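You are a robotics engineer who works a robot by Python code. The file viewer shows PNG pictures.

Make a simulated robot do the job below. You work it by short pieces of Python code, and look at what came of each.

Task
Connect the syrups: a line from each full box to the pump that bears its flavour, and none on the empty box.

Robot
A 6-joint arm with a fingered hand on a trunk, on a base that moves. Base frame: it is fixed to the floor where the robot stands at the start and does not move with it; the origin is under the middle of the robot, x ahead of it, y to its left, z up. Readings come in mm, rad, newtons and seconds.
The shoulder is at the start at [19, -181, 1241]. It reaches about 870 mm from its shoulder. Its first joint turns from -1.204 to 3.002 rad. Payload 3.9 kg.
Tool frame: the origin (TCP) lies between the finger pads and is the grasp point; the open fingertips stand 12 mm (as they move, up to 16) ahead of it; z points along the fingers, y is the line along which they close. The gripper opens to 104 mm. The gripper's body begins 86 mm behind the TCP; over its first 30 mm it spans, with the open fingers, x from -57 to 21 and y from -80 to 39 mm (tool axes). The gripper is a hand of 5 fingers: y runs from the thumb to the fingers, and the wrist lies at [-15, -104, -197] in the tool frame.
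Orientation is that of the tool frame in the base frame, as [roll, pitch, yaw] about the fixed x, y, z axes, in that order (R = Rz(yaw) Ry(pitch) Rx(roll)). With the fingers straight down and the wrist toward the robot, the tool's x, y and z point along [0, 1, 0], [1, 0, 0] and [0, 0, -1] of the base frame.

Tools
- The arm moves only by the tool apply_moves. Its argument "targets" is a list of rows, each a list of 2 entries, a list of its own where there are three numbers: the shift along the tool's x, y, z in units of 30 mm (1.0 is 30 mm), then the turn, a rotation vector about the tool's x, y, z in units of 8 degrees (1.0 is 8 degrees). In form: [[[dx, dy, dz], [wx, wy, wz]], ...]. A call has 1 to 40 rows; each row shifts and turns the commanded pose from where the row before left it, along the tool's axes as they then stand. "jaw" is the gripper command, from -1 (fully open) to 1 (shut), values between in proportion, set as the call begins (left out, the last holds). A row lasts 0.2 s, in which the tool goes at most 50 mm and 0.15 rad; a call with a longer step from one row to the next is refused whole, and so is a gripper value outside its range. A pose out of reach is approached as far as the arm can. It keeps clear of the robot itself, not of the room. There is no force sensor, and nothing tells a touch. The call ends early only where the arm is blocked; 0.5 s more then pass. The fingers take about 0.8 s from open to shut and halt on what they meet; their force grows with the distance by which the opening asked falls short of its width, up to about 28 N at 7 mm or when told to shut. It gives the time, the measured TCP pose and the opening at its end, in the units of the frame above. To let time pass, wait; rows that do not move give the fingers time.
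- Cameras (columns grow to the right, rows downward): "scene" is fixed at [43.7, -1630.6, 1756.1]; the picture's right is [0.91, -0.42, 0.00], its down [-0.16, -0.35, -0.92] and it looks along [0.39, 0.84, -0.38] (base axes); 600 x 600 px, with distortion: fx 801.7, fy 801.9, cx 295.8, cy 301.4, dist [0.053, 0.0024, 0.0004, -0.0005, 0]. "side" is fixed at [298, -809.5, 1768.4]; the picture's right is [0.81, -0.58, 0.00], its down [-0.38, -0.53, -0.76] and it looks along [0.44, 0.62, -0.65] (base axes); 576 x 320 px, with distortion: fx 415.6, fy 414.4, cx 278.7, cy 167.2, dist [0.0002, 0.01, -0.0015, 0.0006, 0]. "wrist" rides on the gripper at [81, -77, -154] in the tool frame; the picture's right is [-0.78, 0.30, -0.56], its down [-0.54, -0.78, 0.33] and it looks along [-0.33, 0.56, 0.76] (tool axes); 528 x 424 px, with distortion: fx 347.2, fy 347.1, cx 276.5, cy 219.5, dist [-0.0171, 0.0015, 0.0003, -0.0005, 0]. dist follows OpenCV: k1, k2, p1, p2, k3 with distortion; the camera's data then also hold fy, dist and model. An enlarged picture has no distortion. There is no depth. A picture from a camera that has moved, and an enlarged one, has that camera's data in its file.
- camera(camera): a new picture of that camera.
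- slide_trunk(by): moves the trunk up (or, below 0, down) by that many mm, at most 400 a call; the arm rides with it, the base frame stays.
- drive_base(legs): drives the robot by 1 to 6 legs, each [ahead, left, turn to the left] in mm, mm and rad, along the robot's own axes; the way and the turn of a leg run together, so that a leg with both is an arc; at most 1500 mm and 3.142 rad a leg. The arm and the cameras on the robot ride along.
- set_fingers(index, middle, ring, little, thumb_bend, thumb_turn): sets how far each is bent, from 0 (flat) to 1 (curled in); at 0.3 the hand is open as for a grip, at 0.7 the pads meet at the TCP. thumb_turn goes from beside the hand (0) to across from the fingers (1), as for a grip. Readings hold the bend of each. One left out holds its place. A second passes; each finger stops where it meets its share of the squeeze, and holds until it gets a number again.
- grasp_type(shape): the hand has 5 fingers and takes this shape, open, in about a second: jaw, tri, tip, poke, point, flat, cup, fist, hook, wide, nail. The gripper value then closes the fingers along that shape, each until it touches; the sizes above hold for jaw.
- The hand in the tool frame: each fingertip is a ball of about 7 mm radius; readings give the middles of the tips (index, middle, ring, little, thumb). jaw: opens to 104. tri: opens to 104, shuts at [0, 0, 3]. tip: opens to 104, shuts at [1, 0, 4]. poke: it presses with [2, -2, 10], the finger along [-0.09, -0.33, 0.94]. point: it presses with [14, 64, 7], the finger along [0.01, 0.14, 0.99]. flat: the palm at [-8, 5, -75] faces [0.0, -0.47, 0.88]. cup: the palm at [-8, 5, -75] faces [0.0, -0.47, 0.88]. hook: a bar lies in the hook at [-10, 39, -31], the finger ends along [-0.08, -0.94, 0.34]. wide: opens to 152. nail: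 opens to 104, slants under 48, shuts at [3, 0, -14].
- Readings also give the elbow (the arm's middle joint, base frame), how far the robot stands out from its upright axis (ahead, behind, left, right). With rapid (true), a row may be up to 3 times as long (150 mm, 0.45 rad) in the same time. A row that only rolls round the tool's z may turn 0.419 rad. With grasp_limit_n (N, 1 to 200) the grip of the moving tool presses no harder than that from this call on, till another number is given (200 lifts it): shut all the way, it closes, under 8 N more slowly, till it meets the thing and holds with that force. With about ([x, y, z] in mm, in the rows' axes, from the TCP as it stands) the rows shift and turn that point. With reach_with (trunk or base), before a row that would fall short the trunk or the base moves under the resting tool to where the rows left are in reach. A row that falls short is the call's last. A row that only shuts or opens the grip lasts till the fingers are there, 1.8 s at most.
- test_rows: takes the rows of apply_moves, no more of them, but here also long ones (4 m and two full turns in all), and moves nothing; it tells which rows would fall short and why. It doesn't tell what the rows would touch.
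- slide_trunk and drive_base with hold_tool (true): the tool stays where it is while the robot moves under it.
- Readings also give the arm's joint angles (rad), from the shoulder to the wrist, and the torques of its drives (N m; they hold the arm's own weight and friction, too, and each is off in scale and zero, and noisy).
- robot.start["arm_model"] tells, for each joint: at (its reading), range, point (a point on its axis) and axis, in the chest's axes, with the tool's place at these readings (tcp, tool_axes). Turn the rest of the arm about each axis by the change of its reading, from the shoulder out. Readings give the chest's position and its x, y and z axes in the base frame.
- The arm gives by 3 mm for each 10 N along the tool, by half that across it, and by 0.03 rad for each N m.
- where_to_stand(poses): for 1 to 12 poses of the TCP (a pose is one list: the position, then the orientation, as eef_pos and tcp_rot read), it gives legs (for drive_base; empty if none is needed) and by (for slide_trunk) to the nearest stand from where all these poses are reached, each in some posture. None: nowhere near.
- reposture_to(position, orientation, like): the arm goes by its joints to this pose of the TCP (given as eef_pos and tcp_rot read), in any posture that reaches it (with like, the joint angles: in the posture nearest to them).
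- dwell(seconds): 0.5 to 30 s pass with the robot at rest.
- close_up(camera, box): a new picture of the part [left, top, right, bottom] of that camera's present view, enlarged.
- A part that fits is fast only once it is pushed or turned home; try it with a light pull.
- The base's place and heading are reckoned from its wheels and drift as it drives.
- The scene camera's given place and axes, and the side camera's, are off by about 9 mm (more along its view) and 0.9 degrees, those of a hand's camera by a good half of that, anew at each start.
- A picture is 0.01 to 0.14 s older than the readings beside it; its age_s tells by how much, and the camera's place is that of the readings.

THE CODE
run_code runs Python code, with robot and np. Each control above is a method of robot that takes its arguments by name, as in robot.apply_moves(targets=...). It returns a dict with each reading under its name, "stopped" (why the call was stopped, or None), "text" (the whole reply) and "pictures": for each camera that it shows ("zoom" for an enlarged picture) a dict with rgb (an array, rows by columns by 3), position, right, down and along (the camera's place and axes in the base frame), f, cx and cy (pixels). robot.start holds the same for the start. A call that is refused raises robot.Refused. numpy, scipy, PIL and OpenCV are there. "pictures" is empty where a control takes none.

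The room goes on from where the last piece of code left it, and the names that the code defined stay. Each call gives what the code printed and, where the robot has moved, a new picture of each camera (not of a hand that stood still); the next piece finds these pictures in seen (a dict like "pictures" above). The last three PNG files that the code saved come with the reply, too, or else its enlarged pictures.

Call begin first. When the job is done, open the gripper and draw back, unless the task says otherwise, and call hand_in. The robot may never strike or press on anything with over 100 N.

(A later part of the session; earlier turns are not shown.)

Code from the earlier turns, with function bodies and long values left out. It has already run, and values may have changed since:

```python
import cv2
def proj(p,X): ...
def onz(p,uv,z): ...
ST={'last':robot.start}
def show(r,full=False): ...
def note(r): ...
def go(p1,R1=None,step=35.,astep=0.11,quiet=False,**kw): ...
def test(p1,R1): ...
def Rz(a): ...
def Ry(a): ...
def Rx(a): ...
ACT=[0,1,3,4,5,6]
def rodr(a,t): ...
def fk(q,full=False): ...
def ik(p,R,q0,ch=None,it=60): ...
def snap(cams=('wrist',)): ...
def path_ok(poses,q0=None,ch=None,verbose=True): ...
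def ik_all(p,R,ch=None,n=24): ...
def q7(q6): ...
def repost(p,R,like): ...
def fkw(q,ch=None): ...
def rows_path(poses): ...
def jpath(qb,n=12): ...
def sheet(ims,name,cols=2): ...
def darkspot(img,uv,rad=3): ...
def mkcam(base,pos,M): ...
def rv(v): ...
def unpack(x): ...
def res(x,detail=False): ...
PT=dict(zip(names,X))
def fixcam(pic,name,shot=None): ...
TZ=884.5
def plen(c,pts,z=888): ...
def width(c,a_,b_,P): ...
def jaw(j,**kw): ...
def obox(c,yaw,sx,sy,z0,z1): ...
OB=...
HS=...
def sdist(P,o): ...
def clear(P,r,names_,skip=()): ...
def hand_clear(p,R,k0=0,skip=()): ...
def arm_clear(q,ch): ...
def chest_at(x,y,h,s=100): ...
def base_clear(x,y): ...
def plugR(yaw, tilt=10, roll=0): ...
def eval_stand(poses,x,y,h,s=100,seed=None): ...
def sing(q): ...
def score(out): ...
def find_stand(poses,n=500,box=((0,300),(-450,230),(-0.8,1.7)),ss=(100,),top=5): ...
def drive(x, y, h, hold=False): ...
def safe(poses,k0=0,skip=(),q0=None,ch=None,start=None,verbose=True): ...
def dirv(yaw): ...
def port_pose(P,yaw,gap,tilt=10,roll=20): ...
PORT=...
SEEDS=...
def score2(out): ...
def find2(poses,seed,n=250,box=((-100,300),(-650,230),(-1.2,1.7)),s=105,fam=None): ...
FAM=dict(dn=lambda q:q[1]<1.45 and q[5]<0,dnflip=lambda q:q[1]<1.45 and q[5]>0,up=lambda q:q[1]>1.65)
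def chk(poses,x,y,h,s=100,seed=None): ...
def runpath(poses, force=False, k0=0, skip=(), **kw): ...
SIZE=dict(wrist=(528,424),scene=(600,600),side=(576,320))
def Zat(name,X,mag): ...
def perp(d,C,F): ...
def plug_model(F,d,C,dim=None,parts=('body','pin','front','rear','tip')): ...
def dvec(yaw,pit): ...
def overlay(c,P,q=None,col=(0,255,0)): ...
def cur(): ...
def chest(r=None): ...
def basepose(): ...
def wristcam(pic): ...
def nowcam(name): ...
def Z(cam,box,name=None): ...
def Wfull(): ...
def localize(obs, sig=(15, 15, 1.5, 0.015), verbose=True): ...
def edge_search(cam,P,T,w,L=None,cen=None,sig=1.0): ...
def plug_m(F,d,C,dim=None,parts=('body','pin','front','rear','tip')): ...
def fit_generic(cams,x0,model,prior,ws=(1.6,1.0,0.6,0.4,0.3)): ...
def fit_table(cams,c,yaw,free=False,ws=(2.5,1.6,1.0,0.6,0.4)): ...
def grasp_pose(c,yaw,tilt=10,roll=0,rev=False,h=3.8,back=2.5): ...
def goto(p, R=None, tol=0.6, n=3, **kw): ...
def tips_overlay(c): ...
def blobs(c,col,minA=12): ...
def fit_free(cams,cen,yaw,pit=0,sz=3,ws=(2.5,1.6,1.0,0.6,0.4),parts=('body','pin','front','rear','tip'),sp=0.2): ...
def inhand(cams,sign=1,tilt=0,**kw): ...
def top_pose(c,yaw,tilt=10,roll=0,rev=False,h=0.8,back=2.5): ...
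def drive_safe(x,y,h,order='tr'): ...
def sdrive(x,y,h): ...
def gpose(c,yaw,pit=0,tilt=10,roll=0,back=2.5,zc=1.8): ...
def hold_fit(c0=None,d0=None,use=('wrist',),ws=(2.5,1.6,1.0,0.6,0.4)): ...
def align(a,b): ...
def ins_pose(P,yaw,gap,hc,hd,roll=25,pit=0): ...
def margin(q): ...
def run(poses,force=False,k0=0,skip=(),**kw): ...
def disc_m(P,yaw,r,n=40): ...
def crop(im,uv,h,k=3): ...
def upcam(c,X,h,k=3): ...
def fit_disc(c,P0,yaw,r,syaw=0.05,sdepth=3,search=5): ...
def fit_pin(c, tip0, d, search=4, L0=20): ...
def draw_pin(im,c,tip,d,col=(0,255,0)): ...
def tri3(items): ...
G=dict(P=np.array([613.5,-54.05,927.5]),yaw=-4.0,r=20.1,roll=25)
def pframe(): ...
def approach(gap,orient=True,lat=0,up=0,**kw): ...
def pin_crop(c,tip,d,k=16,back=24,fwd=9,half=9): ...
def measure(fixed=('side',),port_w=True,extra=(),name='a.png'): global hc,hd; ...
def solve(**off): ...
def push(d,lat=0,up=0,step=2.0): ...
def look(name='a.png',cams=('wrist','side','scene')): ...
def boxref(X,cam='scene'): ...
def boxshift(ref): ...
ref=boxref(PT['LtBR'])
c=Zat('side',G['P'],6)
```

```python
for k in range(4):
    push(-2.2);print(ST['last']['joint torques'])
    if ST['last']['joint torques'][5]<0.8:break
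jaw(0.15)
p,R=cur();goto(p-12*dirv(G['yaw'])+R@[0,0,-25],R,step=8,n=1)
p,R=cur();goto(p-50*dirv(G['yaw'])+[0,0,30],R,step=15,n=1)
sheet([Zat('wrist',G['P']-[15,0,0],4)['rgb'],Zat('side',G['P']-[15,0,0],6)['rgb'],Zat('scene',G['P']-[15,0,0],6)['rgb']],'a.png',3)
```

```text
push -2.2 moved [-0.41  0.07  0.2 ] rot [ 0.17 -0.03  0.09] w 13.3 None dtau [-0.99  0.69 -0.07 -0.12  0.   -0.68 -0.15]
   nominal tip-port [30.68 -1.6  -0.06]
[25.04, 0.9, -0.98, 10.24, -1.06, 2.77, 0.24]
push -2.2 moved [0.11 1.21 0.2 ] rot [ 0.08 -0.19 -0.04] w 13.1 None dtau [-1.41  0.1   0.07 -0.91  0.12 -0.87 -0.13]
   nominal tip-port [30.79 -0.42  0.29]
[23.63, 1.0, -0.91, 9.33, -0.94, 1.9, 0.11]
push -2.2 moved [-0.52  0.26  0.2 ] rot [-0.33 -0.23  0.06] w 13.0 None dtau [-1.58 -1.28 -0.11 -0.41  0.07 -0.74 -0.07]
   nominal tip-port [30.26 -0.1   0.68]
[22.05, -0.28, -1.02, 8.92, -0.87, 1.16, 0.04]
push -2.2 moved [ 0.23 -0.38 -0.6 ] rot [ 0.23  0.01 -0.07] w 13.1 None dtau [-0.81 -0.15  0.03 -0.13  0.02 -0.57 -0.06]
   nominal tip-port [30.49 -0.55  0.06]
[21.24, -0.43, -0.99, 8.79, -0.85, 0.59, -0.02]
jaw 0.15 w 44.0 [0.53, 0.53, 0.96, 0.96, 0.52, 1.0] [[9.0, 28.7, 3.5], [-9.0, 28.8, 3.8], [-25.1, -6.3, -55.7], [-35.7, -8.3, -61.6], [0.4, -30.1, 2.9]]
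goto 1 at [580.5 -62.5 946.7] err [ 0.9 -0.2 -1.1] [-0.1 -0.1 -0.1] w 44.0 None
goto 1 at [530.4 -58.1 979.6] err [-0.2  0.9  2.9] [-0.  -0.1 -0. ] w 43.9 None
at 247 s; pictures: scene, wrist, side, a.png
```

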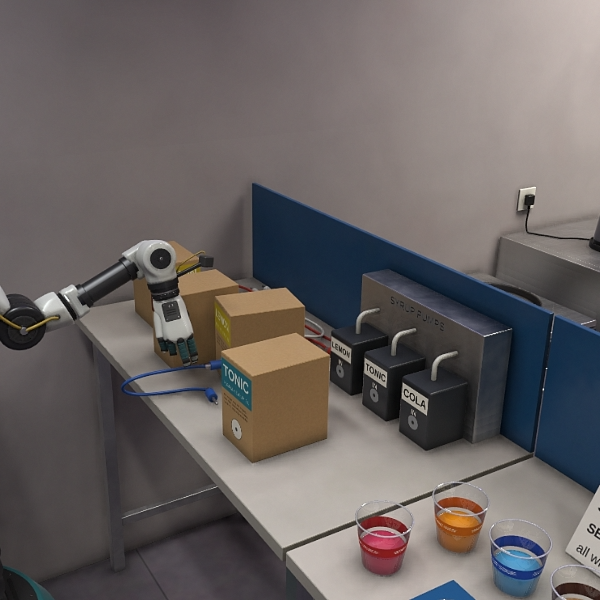

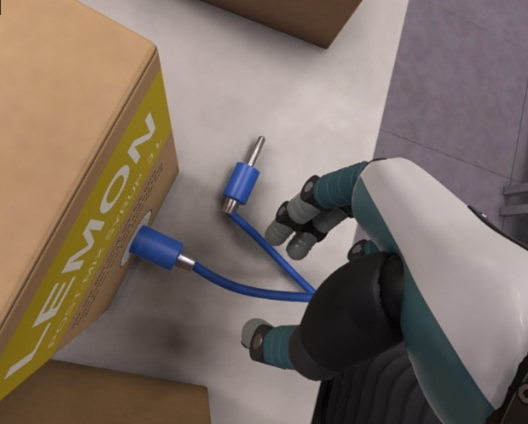

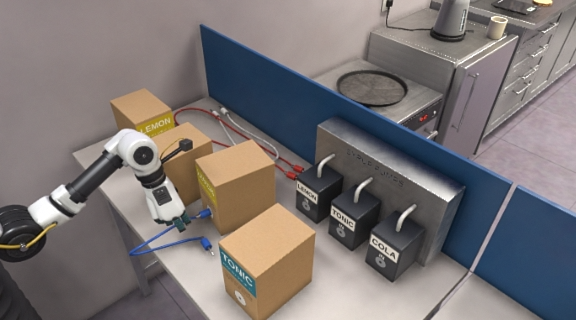

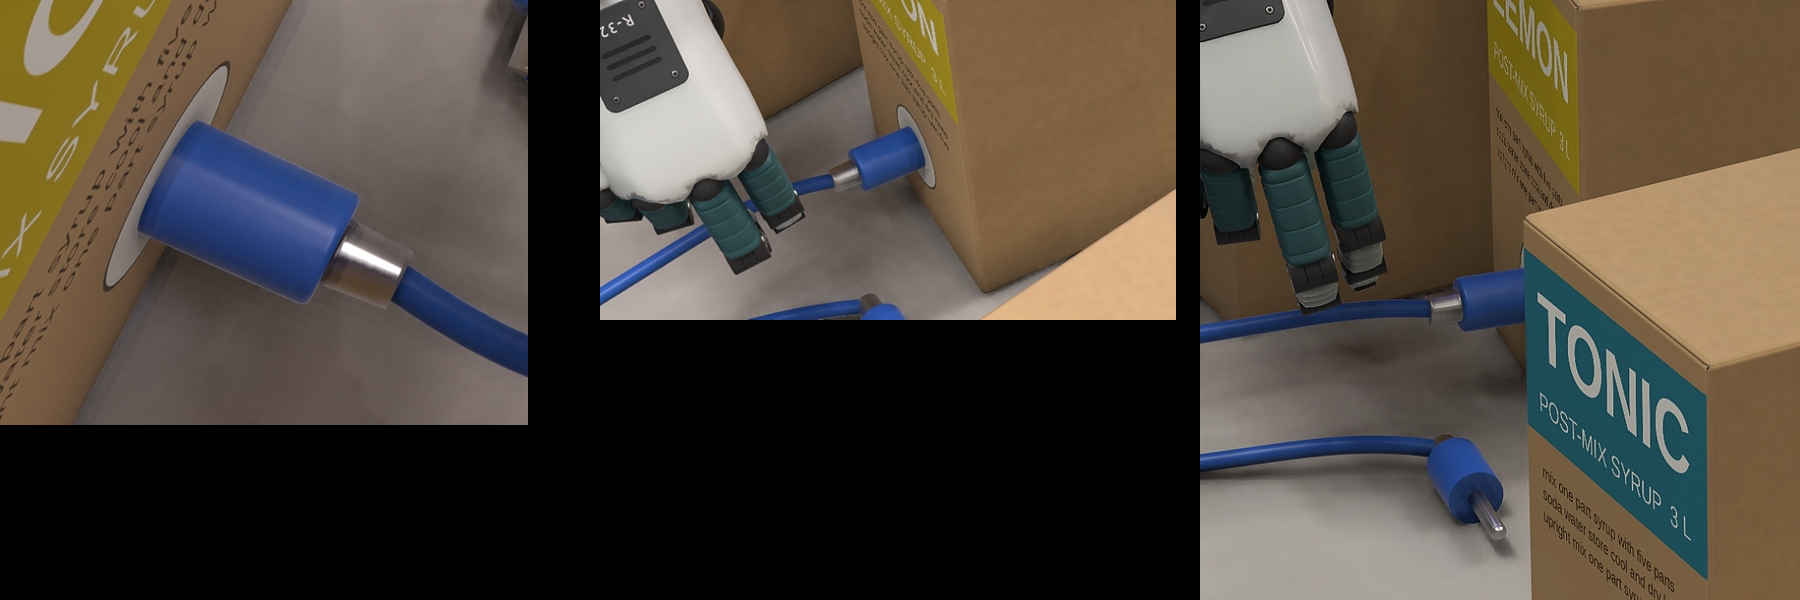

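```python
cf=Wfull();X=onz(cf,(241,183),894.8);Xt=onz(cf,(262,137),894.8);yaw=np.degrees(np.arctan2(*(Xt-X)[[1,0]]))
cB,yB,o=fit_table([Zat('wrist',X,4)],X,yaw);sheet(o,'a.png',1)
OB['lemon']=obox((700.5,-60),-4,174,122,TZ,1070)
g1=grasp_pose(cB,yB,0,0,True,h=1);print(hand_clear(*g1,3,('table',)))
for c,yw in [((525,-130),-15),((520,-125),0),((530,-140),-25),((520,-140),-20)]:
    g2=grasp_pose(c,yw,0,8,True,h=2);g3=gpose([*c,894.8],yw,0,10,2)
    print(c,yw,hand_clear(*g2,3,('table',)),hand_clear(*g3,3,('table',)));chk([g1,g2,(g2[0]+[0,0,150],plugR(90,0,0)),g3],*basepose())
```

```text
centre [ 562.1 -121.7  894.7] yaw -92.8 pitch 0.6 dims [10.3 29.5  3.1 29.7] inl [0.94]
(-4.0, 'pipI', 'lemon')
(525, -130) -15 (17.6, 'wrist', 'tonic') (-3.8, 'cam', 'lemon')
stand -55.97182714472423 152.72259972032762 0.10997085170697106 base clear 59
    [ 0.46  0.22  1.28  0.13 -1.1   0.11] (82.1, 'fore', 'cola') 124 0.47
    [ 0.76  0.35  0.87  0.75 -1.58 -1.4 ] (67.3, 'fore', 'lemon') 56 0.43
    [ 0.48  0.35  1.74  0.28 -1.57  0.15] (187.8, 'fore', 'cola') 116 0.44
    [ 0.63  0.01  0.91 -0.62 -1.62  1.99] (-16.5, 'fore', 'cola') 91 0.26
(520, -125) 0 (21.4, 'wrist', 'tonic') (19.4, 'cam', 'lemon')
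stand -55.97182714472423 152.72259972032762 0.10997085170697106 base clear 59
    [ 0.46  0.22  1.28  0.13 -1.1   0.11] (82.1, 'fore', 'cola') 124 0.47
    [ 0.86  0.32  0.71  0.71 -1.65 -1.68] (52.5, 'fore', 'lemon') 39 0.36
    [ 0.46  0.34  1.77  0.27 -1.58  0.15] (187.6, 'fore', 'cola') 114 0.43
    [ 0.51  0.01  1.11 -0.62 -1.53  1.73] (12.5, 'fore', 'cola') 112 0.26
(530, -140) -25 (12.8, 'wrist', 'tonic') (-16.9, 'cam', 'lemon')
stand -55.97182714472423 152.72259972032762 0.10997085170697106 base clear 59
    [ 0.46  0.22  1.28  0.13 -1.1   0.11] (82.1, 'fore', 'cola') 124 0.47
    [ 0.72  0.37  0.93  0.75 -1.51 -1.23] (75.8, 'fore', 'lemon') 62 0.5
    [ 0.49  0.37  1.71  0.3  -1.55  0.14] (190.9, 'fore', 'cola') 116 0.46
    [ 0.74  0.02  0.73 -0.59 -1.65  2.17] (-28.1, 'fore', 'cola') 70 0.27
(520, -140) -20 (12.8, 'wrist', 'tonic') (-4.5, 'cam', 'lemon')
stand -55.97182714472423 152.72259972032762 0.10997085170697106 base clear 59
    [ 0.46  0.22  1.28  0.13 -1.1   0.11] (82.1, 'fore', 'cola') 124 0.47
    [ 0.7   0.37  0.96  0.77 -1.56 -1.3 ] (79.9, 'fore', 'lemon') 64 0.45
    [ 0.46  0.39  1.76  0.32 -1.56  0.16] (195.5, 'fore', 'cola') 112 0.44
    [ 0.65  0.02  0.88 -0.6  -1.66  2.06] (-16.4, 'fore', 'cola') 87 0.27
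at 247 s; pictures: a.png
```

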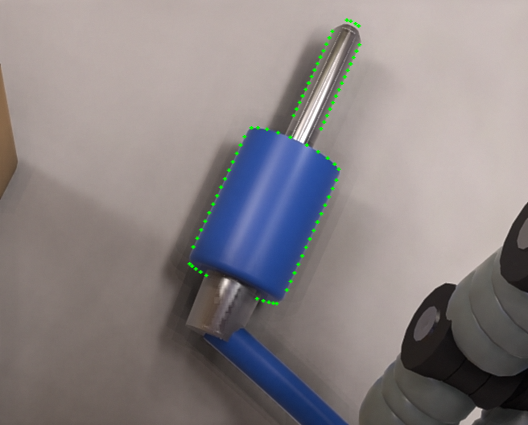

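```python
HS[3,:3]=[14,45,-22];HS[4,:3]=[-8,47,-22]
for hy in (-93,-100,-108):
    print(hy,[(roll,hand_clear(*grasp_pose(cB+3*dirv(yB),hy,0,roll,True,h=2),3,('table',))[:2]) for roll in (0,-6,-12)])
out=[]
for x in range(500,560,10):
    for y in range(-200,-100,10):
        for yw in (-10,0,10,20):
            out.append((min(hand_clear(*grasp_pose((x,y),yw,0,14,True,h=4),3,('table',))[0],hand_clear(*gpose([x,y,894.8],yw,0,10,2),3,('table',))[0]),x,y,yw))
out.sort(reverse=True);print(out[:10]);print([o for o in out if o[1]>=520][:10])
g3=gpose([520,-135,894.8],8,0,10,2)
rs=find2([(g3[0]+[0,0,60],g3[1]),g3],SEEDS['dn'],fam=FAM['dn'],s=100,n=300,box=((-150,150),(-400,220),(-0.5,1.0)))
```

```text
-93 [(0, (-7.1, 'pipI')), (-6, (-4.5, 'pipI')), (-12, (-1.5, 'pipI'))]
-100 [(0, (-5.0, 'pipI')), (-6, (-4.2, 'pipI')), (-12, (-2.1, 'pipI'))]
-108 [(0, (1.5, 'pipI')), (-6, (1.1, 'pipI')), (-12, (1.5, 'pipI'))]
[(53.2, 500, -120, 10), (48.4, 500, -130, 20), (47.9, 500, -110, 10), (44.9, 500, -130, 10), (44.5, 500, -120, 20), (43.6, 510, -120, 10), (42.9, 510, -130, 10), (42.5, 510, -130, 20), (40.7, 510, -110, 10), (40.0, 500, -110, 20)]
[(37.4, 520, -140, 20), (33.9, 520, -130, 20), (33.6, 520, -120, 10), (32.9, 520, -130, 10), (32.2, 520, -140, 10), (31.2, 520, -110, 10), (29.1, 520, -120, 20), (28.7, 520, -150, 20), (27.7, 530, -150, 20), (27.5, 530, -140, 20)]
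   [   1.24 -199.18  141.89    0.75  100.  ]
       [ 0.15  0.91  1.27  0.27 -1.62  2.01] (64.5, 'fore', 'cola') 62
       [ 0.21  0.79  1.08  0.14 -1.47  1.98] (53.3, 'fore', 'cola') 69
at 247 s; pictures: none, as the robot has not moved
```

```python
jaw(0.45)
cp_=cB+(14.75+17.5)*dirv(yB)
p,R=grasp_pose(cp_,yB,0,0,True,h=1.5);print(hand_clear(p,R,3,('table',)))
if run([(np.array([520,-130,1010.]),plugR(45,5,12)),(p+[-15,0,70],R),(p+[0,0,20],R)],k0=3):
    c_,y_,o=fit_table([Zat('wrist',cB,3)],cB,yB,ws=(3,2,1.2,0.6));sheet(o,'a.png',1)
```

```text
jaw 0.45 w 30.0 [0.59, 0.6, 0.95, 0.96, 0.58, 1.0] [[7.9, 19.9, 4.2], [-8.9, 20.3, 4.6], [-25.1, -6.4, -55.5], [-37.0, -7.7, -61.1], [-0.4, -21.7, 1.7]]
(18.6, 'pipI', 'lemon')
[ 520. -130. 1010.] err 0.0 marg 0.15 sing 129 [ 0.56  0.2   1.54 -0.1  -1.74  0.82] (51.8, 'pipI', 'lemon') (75.1, 'fore', 'cola')
[ 546. -154.  966.] err 0.0 marg 0.30 sing 129 [ 0.43  0.34  1.53  0.25 -1.32  0.13] (23.9, 'pipI', 'lemon') (126.6, 'fore', 'cola')
[ 561. -154.  916.] err 0.0 marg 0.55 sing 124 [ 0.45  0.3   1.34  0.22 -1.15  0.09] (18.6, 'pipI', 'lemon') (113.1, 'fore', 'lemon')
t 250.1 pos [ 514.7 -131.8 1011.2] rot [-2.93  -0.087  0.762] w 30.7 stop None
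   err [ 0.03  -0.543  0.081] [ 0.122 -0.013  0.05 ]
t 252.2 pos [ 537.9 -156.5  967.8] rot [-3.14   0.003  1.515] w 30.7 stop None
   err [-2.195 -1.158  0.381] [-0.167  0.1   -0.068]
t 253.0 pos [ 556.3 -153.8  915.8] rot [-3.139  0.001  1.513] w 30.7 stop None
   err [ 1.189  1.652 -1.619] [-0.05   0.151 -0.182]
centre [ 562.1 -120.9  894.2] yaw -93.6 pitch 1.7 dims [10.3 29.5  3.1 29.7] inl [0.9]
at 253 s; pictures: scene, wrist, side, a.png
```

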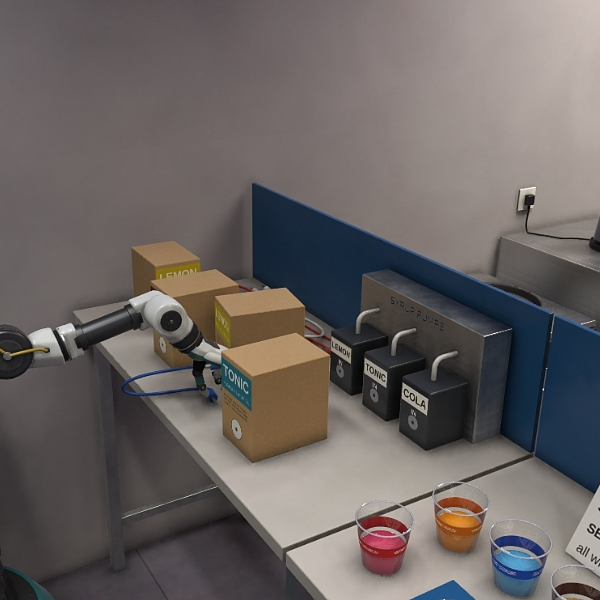

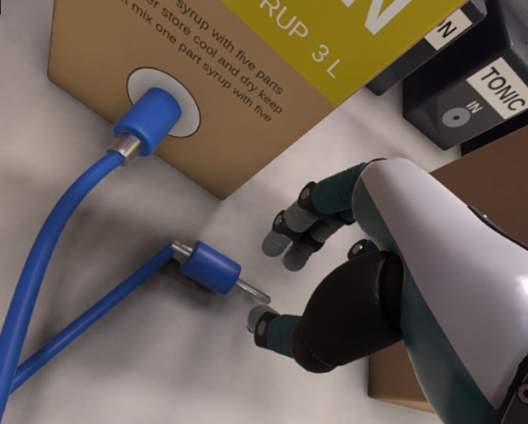

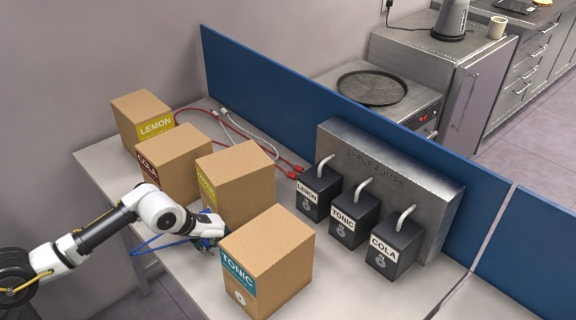

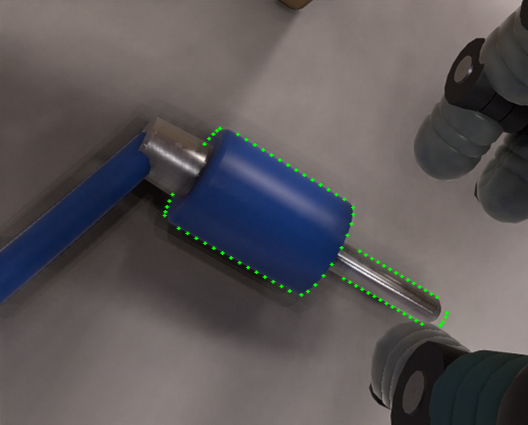

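```python
cp_=c_+(14.75+17.5)*dirv(y_)
p,R=grasp_pose(cp_,y_,0,0,True,h=2)
goto(p,R,step=6,n=1);jaw(1.0,grasp_limit_n=10)
tgt=np.array([524,-158,0])+32*dirv(8)
pth=[(p+[0,0,8],R),(np.array([548,-158,906.]),plugR(135,0,10)),(np.array([tgt[0],tgt[1],904.]),plugR(188,0,22))]
if run(pth,k0=3,step=8,astep=0.08):
    p,R=cur();sheet([Zat('wrist',p,2)['rgb'],Zat('scene',p,5)['rgb'],Zat('side',p,5)['rgb']],'a.png',3)
```

```text
goto 1 at [ 559.  -153.8  896.5] err [-1.1 -0.8 -0.3] [ 0.6 -0.1  0.1] w 30.7 None
jaw 1.0 w 0.0 [0.71, 0.72, 0.98, 0.99, 0.68, 1.0] [[8.9, 3.0, 3.6], [-9.1, 1.1, 2.6], [-25.6, -6.1, -59.8], [-35.9, -7.0, -65.8], [-0.1, -8.1, 2.4]]
[ 560. -153.  905.] err 0.0 marg 0.53 sing 122 [ 0.45  0.28  1.31  0.2  -1.12  0.1 ] (17.8, 'pipI', 'lemon') (109.8, 'fore', 'cola')
[ 548. -158.  906.] err 0.0 marg 0.55 sing 71 [ 0.7   0.37  0.99  0.64 -1.41 -0.88] (10.3, 'pipI', 'lemon') (79.7, 'fore', 'lemon')
[ 556. -154.  904.] err 9.5 marg 0.00 sing 4 [ 1.27  0.23  0.03  0.33 -1.31 -1.94] (-2.5, 'mcpL', 'lemon') (34.8, 'fore', 'lemon')
NOT RUN
at 256 s; pictures: scene, wrist, side
```

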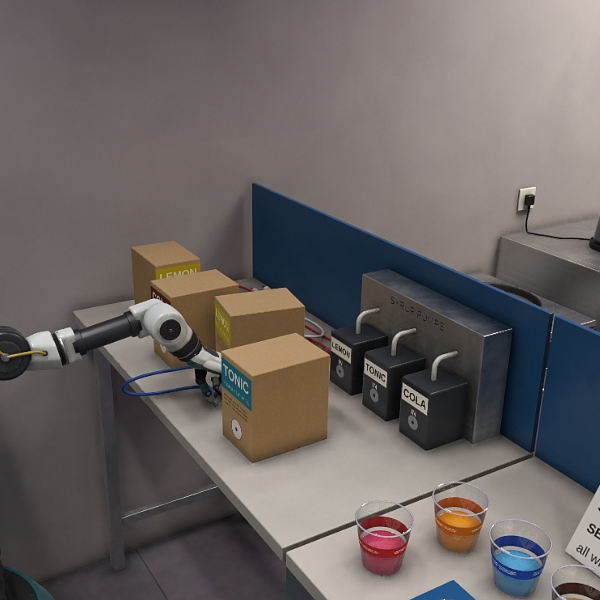

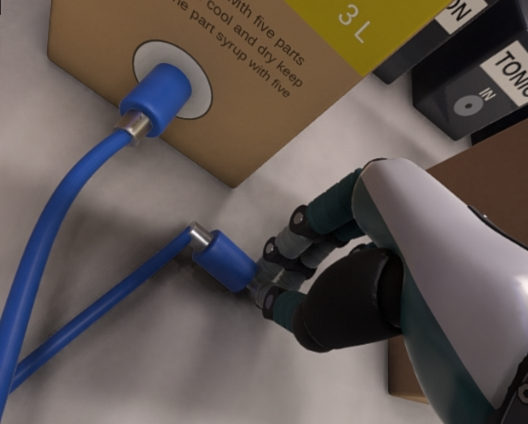

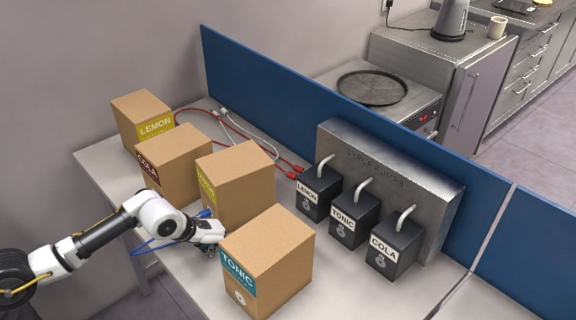

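```python
p,R=cur()
if run([(np.array([545,-165,898.]),plugR(130,0,3))],k0=3,skip=('table',),step=5,astep=0.06):
    jaw(0.3);goto(cur()[0]+[-10,15,50],n=1)
```

```text
[ 545. -165.  898.] err 0.0 marg 0.55 sing 81 [ 0.58  0.43  1.11  0.78 -1.3  -0.81] (9.5, 'wrist', 'tonic') (69.5, 'fore', 'tonic')
t 259.3 pos [ 539.6 -167.5  900.6] rot [-3.092  0.005  2.263] w 0.0 stop None
   err [ 0.142 -1.094  1.481] [-0.118 -0.306  0.003]
jaw 0.3 w 34.5 [0.56, 0.56, 0.95, 0.96, 0.57, 1.0] [[9.0, 25.4, 4.1], [-9.0, 24.8, 4.5], [-24.6, -7.7, -56.4], [-35.3, -8.4, -61.5], [0.0, -26.5, 3.0]]
goto 1 at [ 534.2 -151.2  947.4] err [-0.9  0.  -2.1] [-0.2 -0.1 -0.2] w 34.9 None
at 261 s; pictures: scene, wrist, side
```

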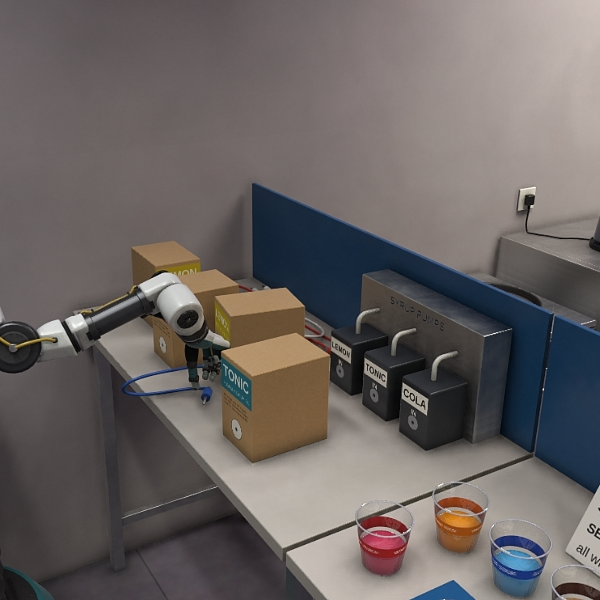

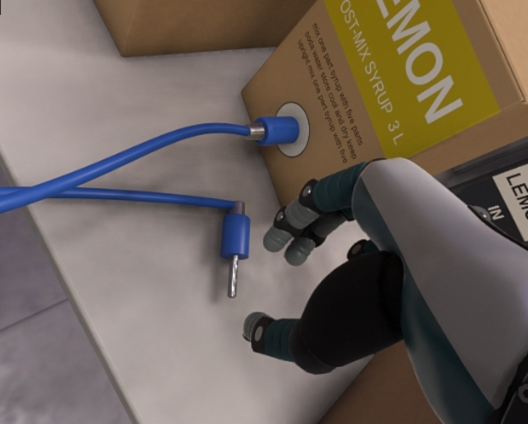

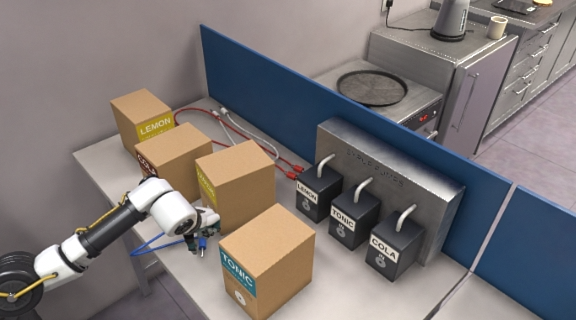

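```python
def find_plug(uv_c,uv_tip,z=894.8,mag=4):
    cf=Wfull();X=onz(cf,uv_c,z);Xt=onz(cf,uv_tip,z);yaw=np.degrees(np.arctan2(*(Xt-X)[[1,0]]))
    return fit_free([Zat('wrist',X+0.3*(Xt-X),mag)],X,yaw,0,sz=0.3,sp=0.02,ws=(3,2,1.2,0.6))
cB,yB,_,o=find_plug((235,236),(232,297));sheet(o,'a.png',1)
g1=grasp_pose(cB+1.0*dirv(yB),yB,0,0,True,h=1)
g2=grasp_pose((524,-140),8,0,13,True,h=3)
safe([(g1[0]+[0,0,40],g1[1]),g1,(np.array([535,-135,905.]),plugR(110,0,3)),(np.array([525,-140,905.]),plugR(150,0,12)),g2],3,('table',))
```

```text
centre [ 554.9 -114.7  894.5] yaw -118.5 pitch -0.0 inl [0.84]
[ 554. -116.  936.] err 0.0 marg 0.35 sing 105 [ 0.47  0.1   1.36 -0.26 -1.29  0.58] (3.7, 'pipI', 'lemon') (51.3, 'fore', 'cola')
[ 554. -116.  896.] err 0.0 marg 0.35 sing 123 [ 0.45  0.1   1.26 -0.27 -1.17  0.62] (4.3, 'pipI', 'lemon') (43.6, 'fore', 'cola')
[ 535. -135.  905.] err 0.0 marg 0.36 sing 117 [ 0.43  0.35  1.38  0.5  -1.25 -0.32] (3.8, 'pipI', 'lemon') (50.1, 'fore', 'cola')
[ 525. -140.  905.] err 0.0 marg 0.46 sing 77 [ 0.67  0.34  1.06  0.66 -1.55 -1.08] (20.2, 'pipM', 'lemon') (81.0, 'fore', 'lemon')
[ 524. -140.  898.] err 0.0 marg 0.34 sing 32 [ 0.91  0.29  0.62  0.58 -1.67 -1.82] (21.8, 'mcpL', 'lemon') (42.4, 'fore', 'lemon')
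at 261 s; pictures: a.png
```

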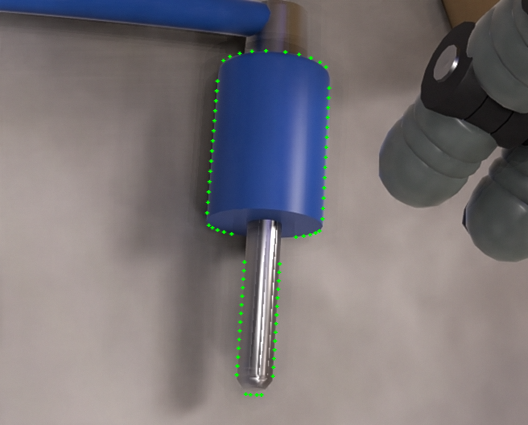

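```python
jaw(0.38)
if run([(g1[0]+[-4,-3,30],g1[1])],k0=3,step=15):
    goto(g1[0]+[0,0,8],g1[1],step=8,n=1);goto(g1[0],g1[1],step=4,n=1)
    jaw(1.0,grasp_limit_n=14);note(robot.dwell(seconds=0.5));print(ST['last']['grip_width'])
    if ST['last']['grip_width']>9 and run([(np.array([535,-135,905.]),plugR(100,0,3)),(np.array([525,-140,905.]),plugR(150,0,12)),(g2[0]+[0,0,1],g2[1])],k0=3,skip=('table',),step=8,astep=0.08):
        p,R=cur();sheet([Zat('wrist',p,2)['rgb'],Zat('scene',p,5)['rgb'],Zat('side',p,5)['rgb']],'a.png',3)
```

```text
jaw 0.38 w 32.5 [0.58, 0.58, 0.95, 0.96, 0.57, 1.0] [[9.2, 23.0, 4.0], [-8.8, 23.0, 3.7], [-24.8, -6.7, -54.9], [-35.3, -8.4, -61.5], [-0.1, -23.5, 3.3]]
[ 550. -119.  926.] err 0.0 marg 0.36 sing 104 [ 0.45  0.11  1.36 -0.25 -1.27  0.59] (8.0, 'pipI', 'lemon') (52.4, 'fore', 'cola')
t 265.0 pos [ 543.4 -119.3  926.1] rot [3.141 0.004 1.066] w 33.4 stop None
   err [-1.724  0.67  -0.819] [-0.218  0.08  -0.098]
goto 1 at [ 555.6 -116.   904.4] err [ 1.3 -0.5  0.6] [ 0.2  0.  -0.1] w 33.4 None
goto 1 at [ 554.1 -114.7  895.2] err [-0.2  0.8 -0.6] [-0.3 -0.1 -0. ] w 33.4 None
jaw 1.0 w 17.9 [0.66, 0.66, 0.96, 0.97, 0.62, 1.0] [[9.4, 13.5, 4.2], [-8.3, 12.9, 3.2], [-25.2, -6.2, -57.1], [-36.7, -7.5, -63.9], [-0.2, -17.7, 1.7]]
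15.7
[ 535. -135.  905.] err 0.0 marg 0.36 sing 125 [ 0.41  0.31  1.4   0.37 -1.23 -0.13] (4.0, 'pipI', 'lemon') (50.7, 'fore', 'cola')
[ 525. -140.  905.] err 0.0 marg 0.46 sing 77 [ 0.67  0.35  1.06  0.66 -1.55 -1.08] (21.5, 'pipM', 'lemon') (80.9, 'fore', 'lemon')
[ 524. -140.  899.] err 0.0 marg 0.34 sing 32 [ 0.92  0.29  0.62  0.58 -1.67 -1.83] (21.8, 'mcpL', 'lemon') (43.1, 'fore', 'lemon')
t 271.4 pos [ 529.3 -137.3  906.2] rot [-3.088 -0.001  1.744] w 15.3 stop None
   err [-0.338 -0.956  0.081] [0.044 0.08  0.266]
t 274.3 pos [ 519.1 -141.1  907.5] rot [-2.932 -0.001  2.608] w 15.3 stop None
   err [-0.515  0.183  1.381] [ 0.021  0.054 -0.23 ]
t 277.4 pos [ 518.7 -141.2  900.1] rot [-2.916 -0.004 -3.005] w 15.8 stop None
   err [0.086 0.081 0.181] [0.042 0.237 0.168]
at 277 s; pictures: scene, wrist, side, a.png
```

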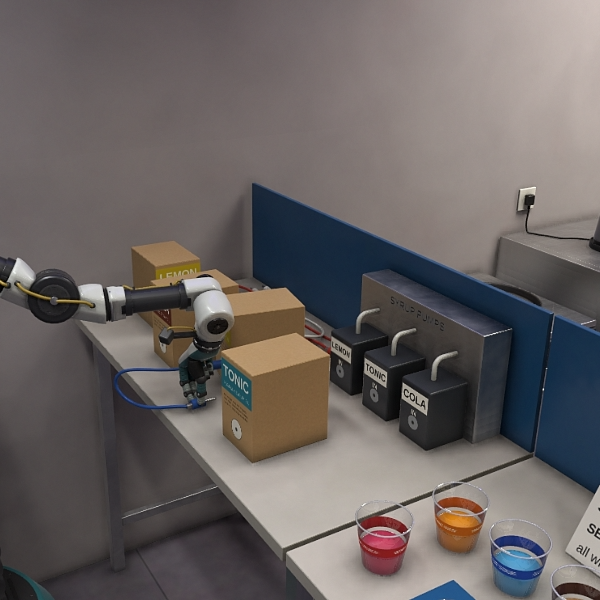

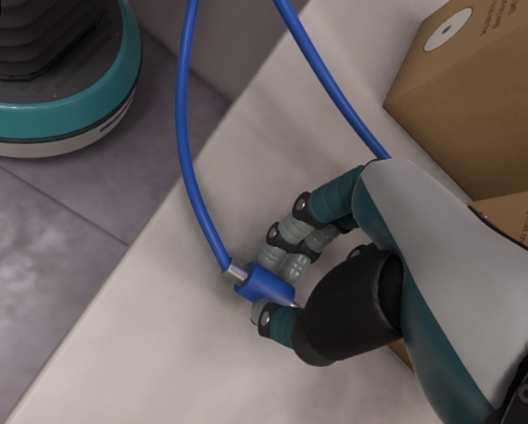

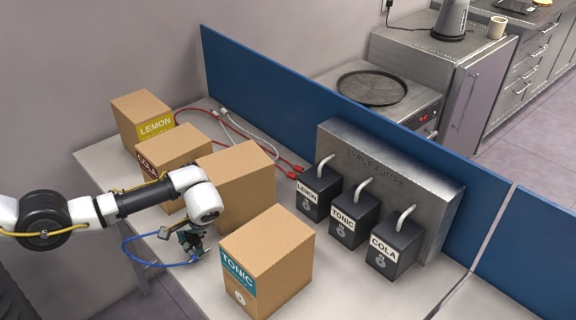

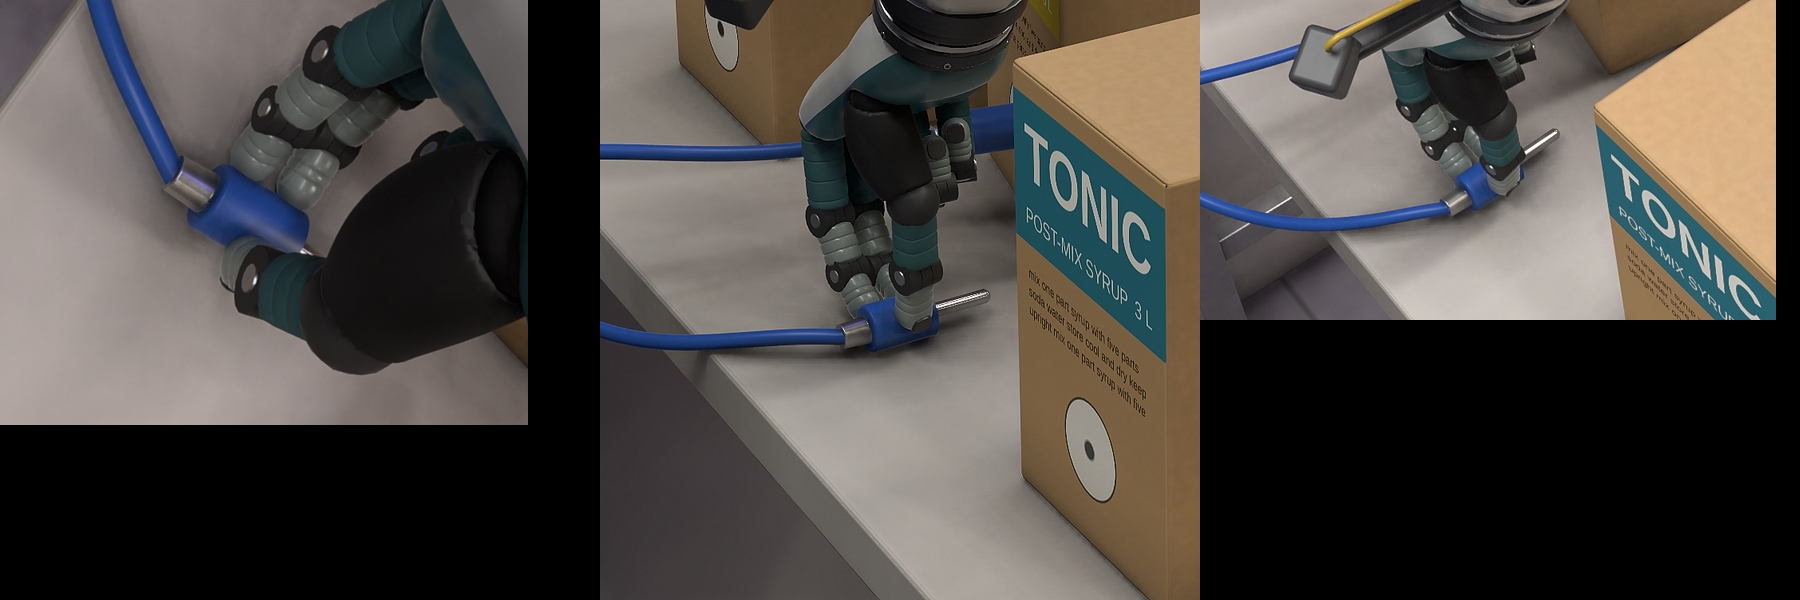

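```python
goto(cur()[0]+[0,0,-1.5],n=1);jaw(0.33);note(robot.dwell(seconds=1))
run([(cur()[0]+[-5,5,60],plugR(178,0,13))],k0=3)
```

```text
goto 1 at [ 524.4 -140.   898.6] err [ 0.3 -0.1  1.1] [ 0.  -0.1  0. ] w 15.9 None
jaw 0.33 w 36.8 [0.56, 0.57, 0.95, 0.96, 0.56, 1.0] [[8.7, 24.9, 3.9], [-8.4, 23.2, 3.3], [-24.6, -7.0, -56.5], [-37.2, -8.4, -62.2], [0.1, -25.6, 3.0]]
[ 520. -134.  957.] err 0.0 marg 0.17 sing 46 [ 0.79  0.33  1.04  0.68 -1.84 -1.48] (28.9, 'pipM', 'table') (56.7, 'fore', 'lemon')
t 281.6 pos [ 511.7 -136.3  957.4] rot [-2.917 -0.007  3.1  ] w 34.9 stop None
   err [-3.024 -0.948 -0.3  ] [ 0.146  0.396 -0.041]
at 282 s; pictures: scene, wrist, side
```

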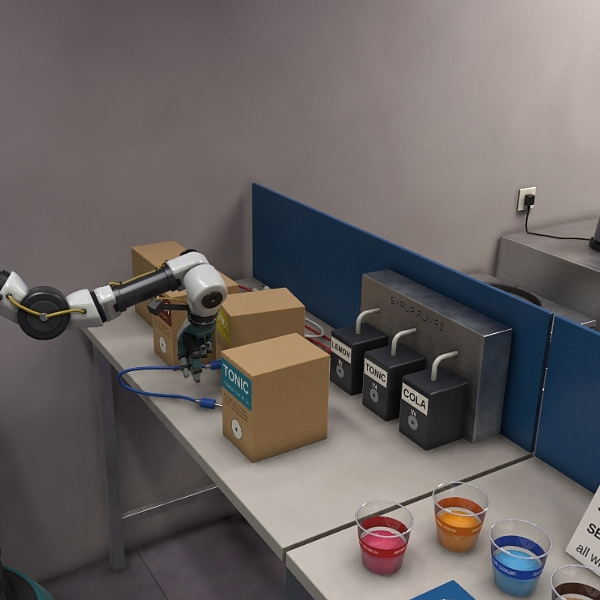

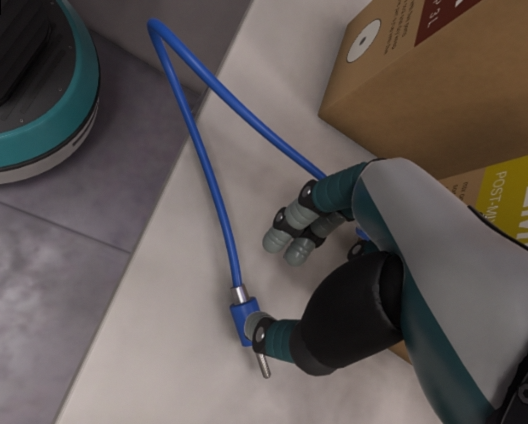

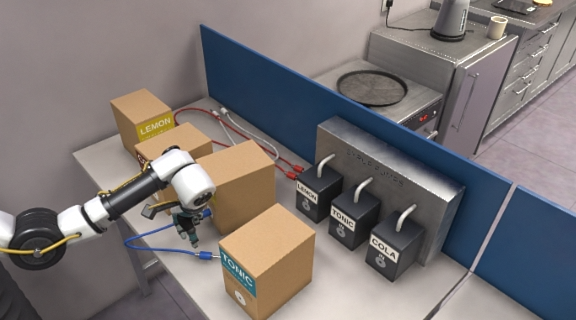

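```python
cB,yB,_,o=find_plug((247,322),(267,377));sheet(o,'a.png',1)
for dy in (0,8,15):
    print(dy,[(roll,tilt,hand_clear(*gpose(cB,yB+dy,0,tilt,roll),3,('table',))[:2]) for roll in (3,7) for tilt in (10,14)])
```

```text
centre [ 540.7 -153.1  894.7] yaw -42.6 pitch -0.3 inl [0.7]
0 [(3, 10, (-4.9, 'wrist')), (3, 14, (-5.6, 'cam')), (7, 10, (5.6, 'wrist')), (7, 14, (5.4, 'cam'))]
8 [(3, 10, (-10.7, 'cam')), (3, 14, (-12.3, 'cam')), (7, 10, (1.1, 'cam')), (7, 14, (-1.8, 'cam'))]
15 [(3, 10, (-16.4, 'cam')), (3, 14, (-12.9, 'cam')), (7, 10, (-6.4, 'cam')), (7, 14, (-5.4, 'cam'))]
at 282 s; pictures: a.png
```

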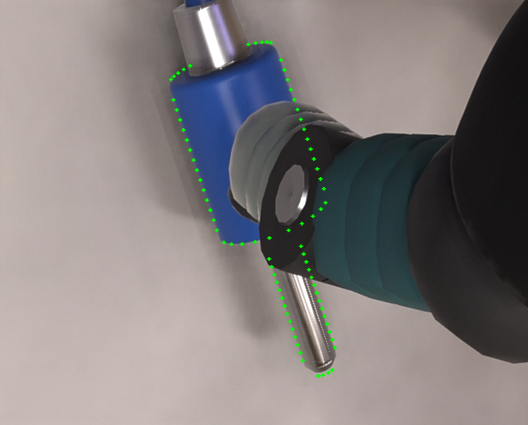

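```python
g3=gpose(cB,yB,0,10,9,zc=2.5);print(hand_clear(*g3,3,('table',)))
rs=find2([(g3[0]+[0,0,60],g3[1]),g3,(np.array([560,-190,990.]),plugR(-10,12,22))],SEEDS['dn'],fam=FAM['dn'],s=100,n=400,box=((-250,200),(-400,220),(-0.8,1.0)))
PORT['pL']=(np.array([842.5,-192,927.]),6)
pp=[(np.array([700,-190,1000.]),plugR(0,12,25)),port_pose(*PORT['pL'],55,11,25),port_pose(*PORT['pL'],0,11,25)]
print([hand_clear(p,R,3) for p,R in pp])
rs=find2(pp,SEEDS['dn'],fam=FAM['dn'],s=108,n=400,box=((50,300),(-500,220),(-0.3,1.4)))
```

```text
(11.3, 'wrist', 'lemon')
   [  0.13 -79.5  -60.94   0.32 100.  ]
       [ 0.93 -0.07  0.65 -0.4  -1.95  2.68] (38.7, 'fore', 'cola') 58
       [ 1.   -0.06  0.3  -0.37 -1.69  2.79] (5.1, 'fore', 'cola') 20
       [ 0.69  0.07  1.23 -0.27 -1.88  2.03] (112.6, 'fore', 'lemon') 117
[(-6.4, 'mcpI', 'tonic'), (-2.6, 'palm2', 'tonic'), (2.9, 'pipI', 'pL')]
   [  0.42 119.65 140.34   0.34 108.  ]
       [ 0.23  0.78  1.67  0.53 -1.8   2.02] (78.1, 'el', 'tonic') 72
       [ 0.54  0.58  1.07  0.28 -1.51  1.63] (17.0, 'fore', 'lemon') 78
       [ 0.94  0.49  0.43  0.09 -1.24  1.51] (17.6, 'fore', 'lemon') 22
at 282 s; pictures: none, as the robot has not moved
```

```python
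gs=[(g3[0]+[0,0,60],g3[1]),g3]
for f,sd_ in (('dn',q7([0.6,0.3,1.0,-0.2,-1.7,2.7])),('dn',q7([0.6,0.3,1.0,-0.2,-1.7,-2.7])),('dnflip',SEEDS['dnflip']),('up',q7([-0.88,1.89,1.73,-1.72,0.84,0.5])),('up',q7([-0.88,1.89,1.73,1.3,-0.84,2.9]))):
    print(f);find2(gs,sd_,fam=FAM[f],s=108,n=450,box=((-300,250),(-600,220),(-0.8,1.8)))
```

```text
dn
   [   0.13 -137.01  -70.38    0.66  108.  ]
       [ 0.86  0.32  0.7  -0.14 -1.97  2.74] (39.9, 'fore', 'cola') 54
       [ 0.97  0.29  0.29 -0.17 -1.67  2.79] (5.1, 'fore', 'cola') 14
dn
   [   0.55  -38.1  -437.09    1.72  108.  ]
       [-0.28  1.35  1.41  1.61 -1.73 -2.36] (99.7, 'fore', 'cola') 28
       [-0.07  1.07  1.25  1.27 -1.84 -2.46] (57.2, 'el', 'tonic') 47
dnflip
   [  0.41 -26.23 136.35  -0.12 108.  ]
       [ 0.9   0.    0.84  2.64  1.88 -1.  ] (92.7, 'fore', 'lemon') 59
       [ 0.99  0.    0.47  2.66  1.63 -0.87] (38.8, 'fore', 'lemon') 21
up
   none
up
   none
at 282 s; pictures: none, as the robot has not moved
```

```python
for hy,off in ((-32,35),(-25,35),(-36,35)):
    cc=cB-off*dirv(hy+90);g3=gpose(cc,hy,0,10,3,zc=2.5);print(hy,cc.round(),hand_clear(*g3,3,('table',)))
    rs=find2([(g3[0]+[0,0,40],g3[1]),g3],SEEDS['dn'],fam=FAM['dn'],s=108,n=300,box=((-250,200),(-300,220),(-0.8,1.0)))
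```

```text
-32 [ 522. -183.  895.] (15.7, 'cam', 'lemon')
   [   0.62 -164.54  115.1     0.95  108.  ]
       [-0.23  1.19  1.2   0.92 -1.71  2.81] (40.8, 'fore', 'cola') 31
       [-0.05  1.02  1.02  0.68 -1.7   2.69] (25.0, 'fore', 'cola') 40
-25 [ 526. -185.  895.] (8.5, 'cam', 'lemon')
   [   0.78 -175.99   86.65    0.94  108.  ]
       [-0.05  1.07  1.16  0.69 -1.76  2.65] (43.5, 'fore', 'cola') 39
       [ 0.07  0.95  0.99  0.51 -1.7   2.56] (31.2, 'fore', 'cola') 44
-36 [ 520. -181.  895.] (20.0, 'cam', 'lemon')
   [   0.5  -183.71   81.51    1.01  108.  ]
       [-0.09  1.13  1.07  0.86 -1.78  2.82] (35.8, 'fore', 'cola') 32
       [ 0.07  0.99  0.88  0.64 -1.73  2.71] (20.0, 'fore', 'cola') 34
at 282 s; pictures: none, as the robot has not moved
```

```python
hy=-29;cc=cB-35*dirv(hy+90);g3=gpose(cc,hy,0,10,3,zc=2.5);print(hand_clear(*g3,3,('table',)))
rs=find2([(g3[0]+[0,0,40],g3[1]),g3,(np.array([560,-185,990.]),plugR(-10,12,22))],SEEDS['dn'],fam=FAM['dn'],s=108,n=500,box=((-75,100),(-300,170),(-0.4,1.2)))
for st in [(-60,100,0.5),(-60,100,0.7),(-60,40,0.7),(-80,60,0.8)]:chk([(g3[0]+[0,0,40],g3[1]),g3],*st,108)
```

```text
(12.6, 'cam', 'lemon')
   [   0.56 -116.71  -30.48    0.38  108.  ]
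       [ 0.86  0.07  0.62 -0.47 -1.82  2.41] (27.6, 'fore', 'cola') 56
       [ 0.92  0.07  0.38 -0.46 -1.65  2.5 ] (22.5, 'fore', 'cola') 30
       [ 0.74  0.21  1.09 -0.17 -1.79  2.05] (113.5, 'fore', 'lemon') 98
stand -60 100 0.5 base clear 111
  no
stand -60 100 0.7 base clear 111
  no
stand -60 40 0.7 base clear 171
  no
stand -80 60 0.8 base clear 149
  no
at 282 s; pictures: none, as the robot has not moved
```

```python
ok=run([(np.array([500,-140,1010.]),plugR(130,0,3)),(np.array([500,-140,1010.]),plugR(60,5,3))],k0=3)
if ok:
    b=basepose();drive(-105,-20,b[2]+0.0,hold=True) if False else None
    print(drive_safe(-110,-25,0.38),drive_safe(-110,-25,0.38,'rt'))
```

```text
[ 500. -140. 1010.] err 0.0 marg 0.17 sing 76 [ 0.45  0.55  1.66  0.86 -1.56 -0.46] (33.1, 'mcpL', 'lemon') (112.2, 'fore', 'lemon')
[ 500. -140. 1010.] err 0.0 marg 0.40 sing 104 [ 0.38  0.26  1.76 -0.02 -1.61  0.62] (54.7, 'pipM', 'lemon') (152.1, 'fore', 'cola')
t 284.2 pos [ 495.2 -139.9 1010.1] rot [-3.09   0.005  2.261] w 35.6 stop None
   err [ 0.578  1.24  -1.019] [-0.191 -0.218 -0.112]
t 287.0 pos [ 495.8 -142.2 1013.3] rot [-3.097 -0.087  1.035] w 35.6 stop None
   err [ 1.192 -1.056  2.181] [-0.237 -0.388 -0.134]
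drive check [(2.9, 'pipI', 'tonic'), (153.1, 'fore', 'cola')] 59
drive check [(-3.6, 'thbase', 'cola'), (102.1, 'fore', 'cola')] 59
False False
at 287 s; pictures: scene, wrist, side
```

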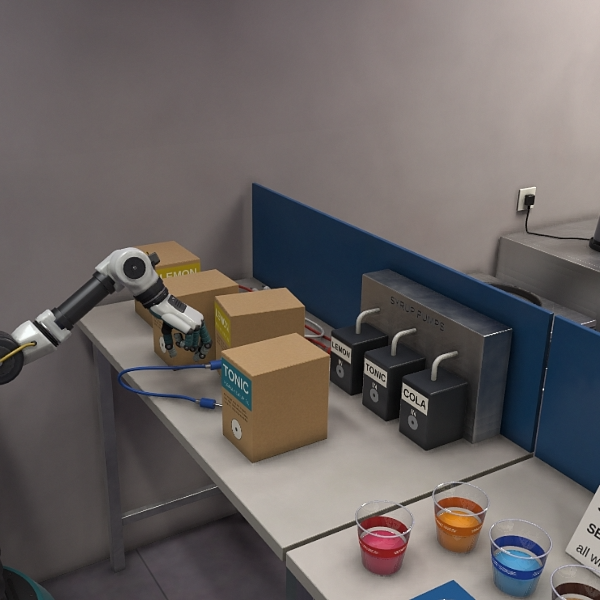

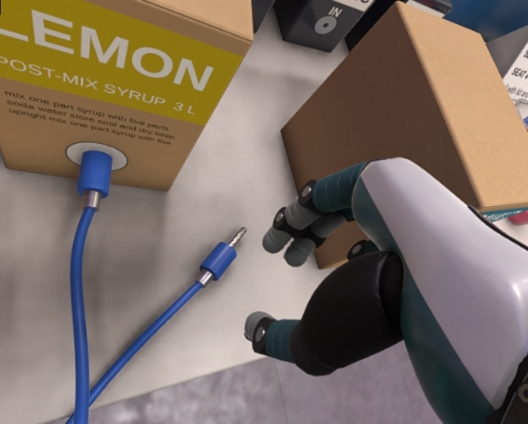

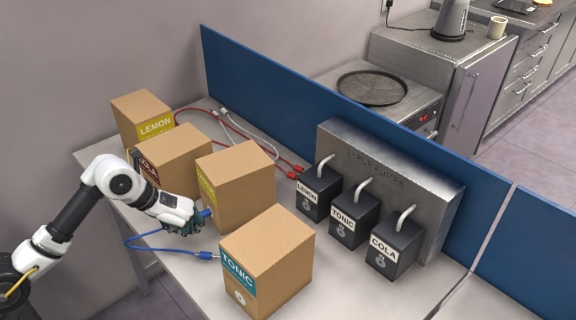

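```python
def hold_check(x,y,h):
    b=basepose();q=np.array(ST['last']['joint angles']);cp,cR=chest();p,R=cur();mm=9;sg=1e9;ac=(1e9,);we=0;bc=1e9
    for s in np.linspace(0,1,16):
        xx,yy,hh=b+(np.array([x,y,h])-b)*s;M=Rz(np.degrees(hh-b[2]));ch=(M@(cp-np.r_[b[:2],0])+np.array([xx,yy,0]),M@cR)
        q,e=ik(p,R,q,ch);we=max(we,e);mm=min(mm,margin(q));sg=min(sg,sing(q));ac=min(ac,arm_clear(q,ch));bc=min(bc,base_clear(xx,yy))
    print('hold check err %.1f marg %.2f sing %d base %d'%(we,mm,sg,bc),ac,q[ACT].round(2));return we<1 and mm>0.05 and ac[0]>12 and bc>20 and sg>20
def hdrive(x,y,h,hold=True):
    if hold and not hold_check(x,y,h): print('NO DRIVE');return False
    for k in range(3):
        b=basepose();d=Rz(-np.degrees(b[2]))[:2,:2]@(np.array([x,y])-b[:2]);th=h-b[2]
        if np.linalg.norm(d)<12 and abs(th)<0.03:break
        if abs(th)>1e-3: d=np.linalg.solve(np.array([[np.sin(th),-(1-np.cos(th))],[1-np.cos(th),np.sin(th)]])/th,d)
        r=note(robot.drive_base(legs=[[float(d[0]),float(d[1]),float(th)]],hold_tool=hold));print('  base',basepose().round(2),'tool',cur()[0].round(1),r['stopped'])
        if r['stopped']:print(r['text']);return False
    return True
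if hdrive(-110,-25,0.38):
    jaw(-1)
    if run([(np.array([510,-170,985.]),plugR(10,10,5)),(g3[0]+[0,0,50],g3[1])],k0=3): pass
```

```text
hold check err 0.0 marg 0.35 sing 119 base 59 (152.8, 'fore', 'cola') [ 0.44  0.12  1.69 -0.29 -1.66  0.81]
  base [-104.82  -23.87    0.36] tool [ 500.6 -143.1 1011.5] None
jaw -1 w 97.5 [0.31, 0.3, 0.95, 0.96, 0.34, 0.97] [[9.1, 58.0, 2.7], [-8.0, 58.9, 3.9], [-24.6, -7.0, -56.5], [-37.2, -8.4, -62.2], [-0.3, -59.2, 1.5]]
[ 510. -170.  985.] err 0.0 marg 0.19 sing 132 [ 0.55  0.07  1.37 -0.53 -1.82  1.63] (48.6, 'pipI', 'tonic') (93.3, 'fore', 'cola')
[ 521. -182.  947.] err 0.0 marg 0.10 sing 74 [ 0.81  0.07  0.79 -0.49 -1.91  2.35] (40.6, 'pipI', 'tonic') (30.7, 'fore', 'cola')
t 298.6 pos [ 504.5 -170.9  986.6] rot [-3.051 -0.171  0.152] w 97.5 stop None
   err [0.063 0.297 0.481] [ 0.085  0.18  -0.049]
t 300.4 pos [ 516.3 -183.2  947.2] rot [-3.086 -0.177 -0.519] w 97.5 stop None
   err [ 0.808  0.428 -1.037] [ 0.043 -0.202  0.159]
at 300 s; pictures: scene, wrist, side
```

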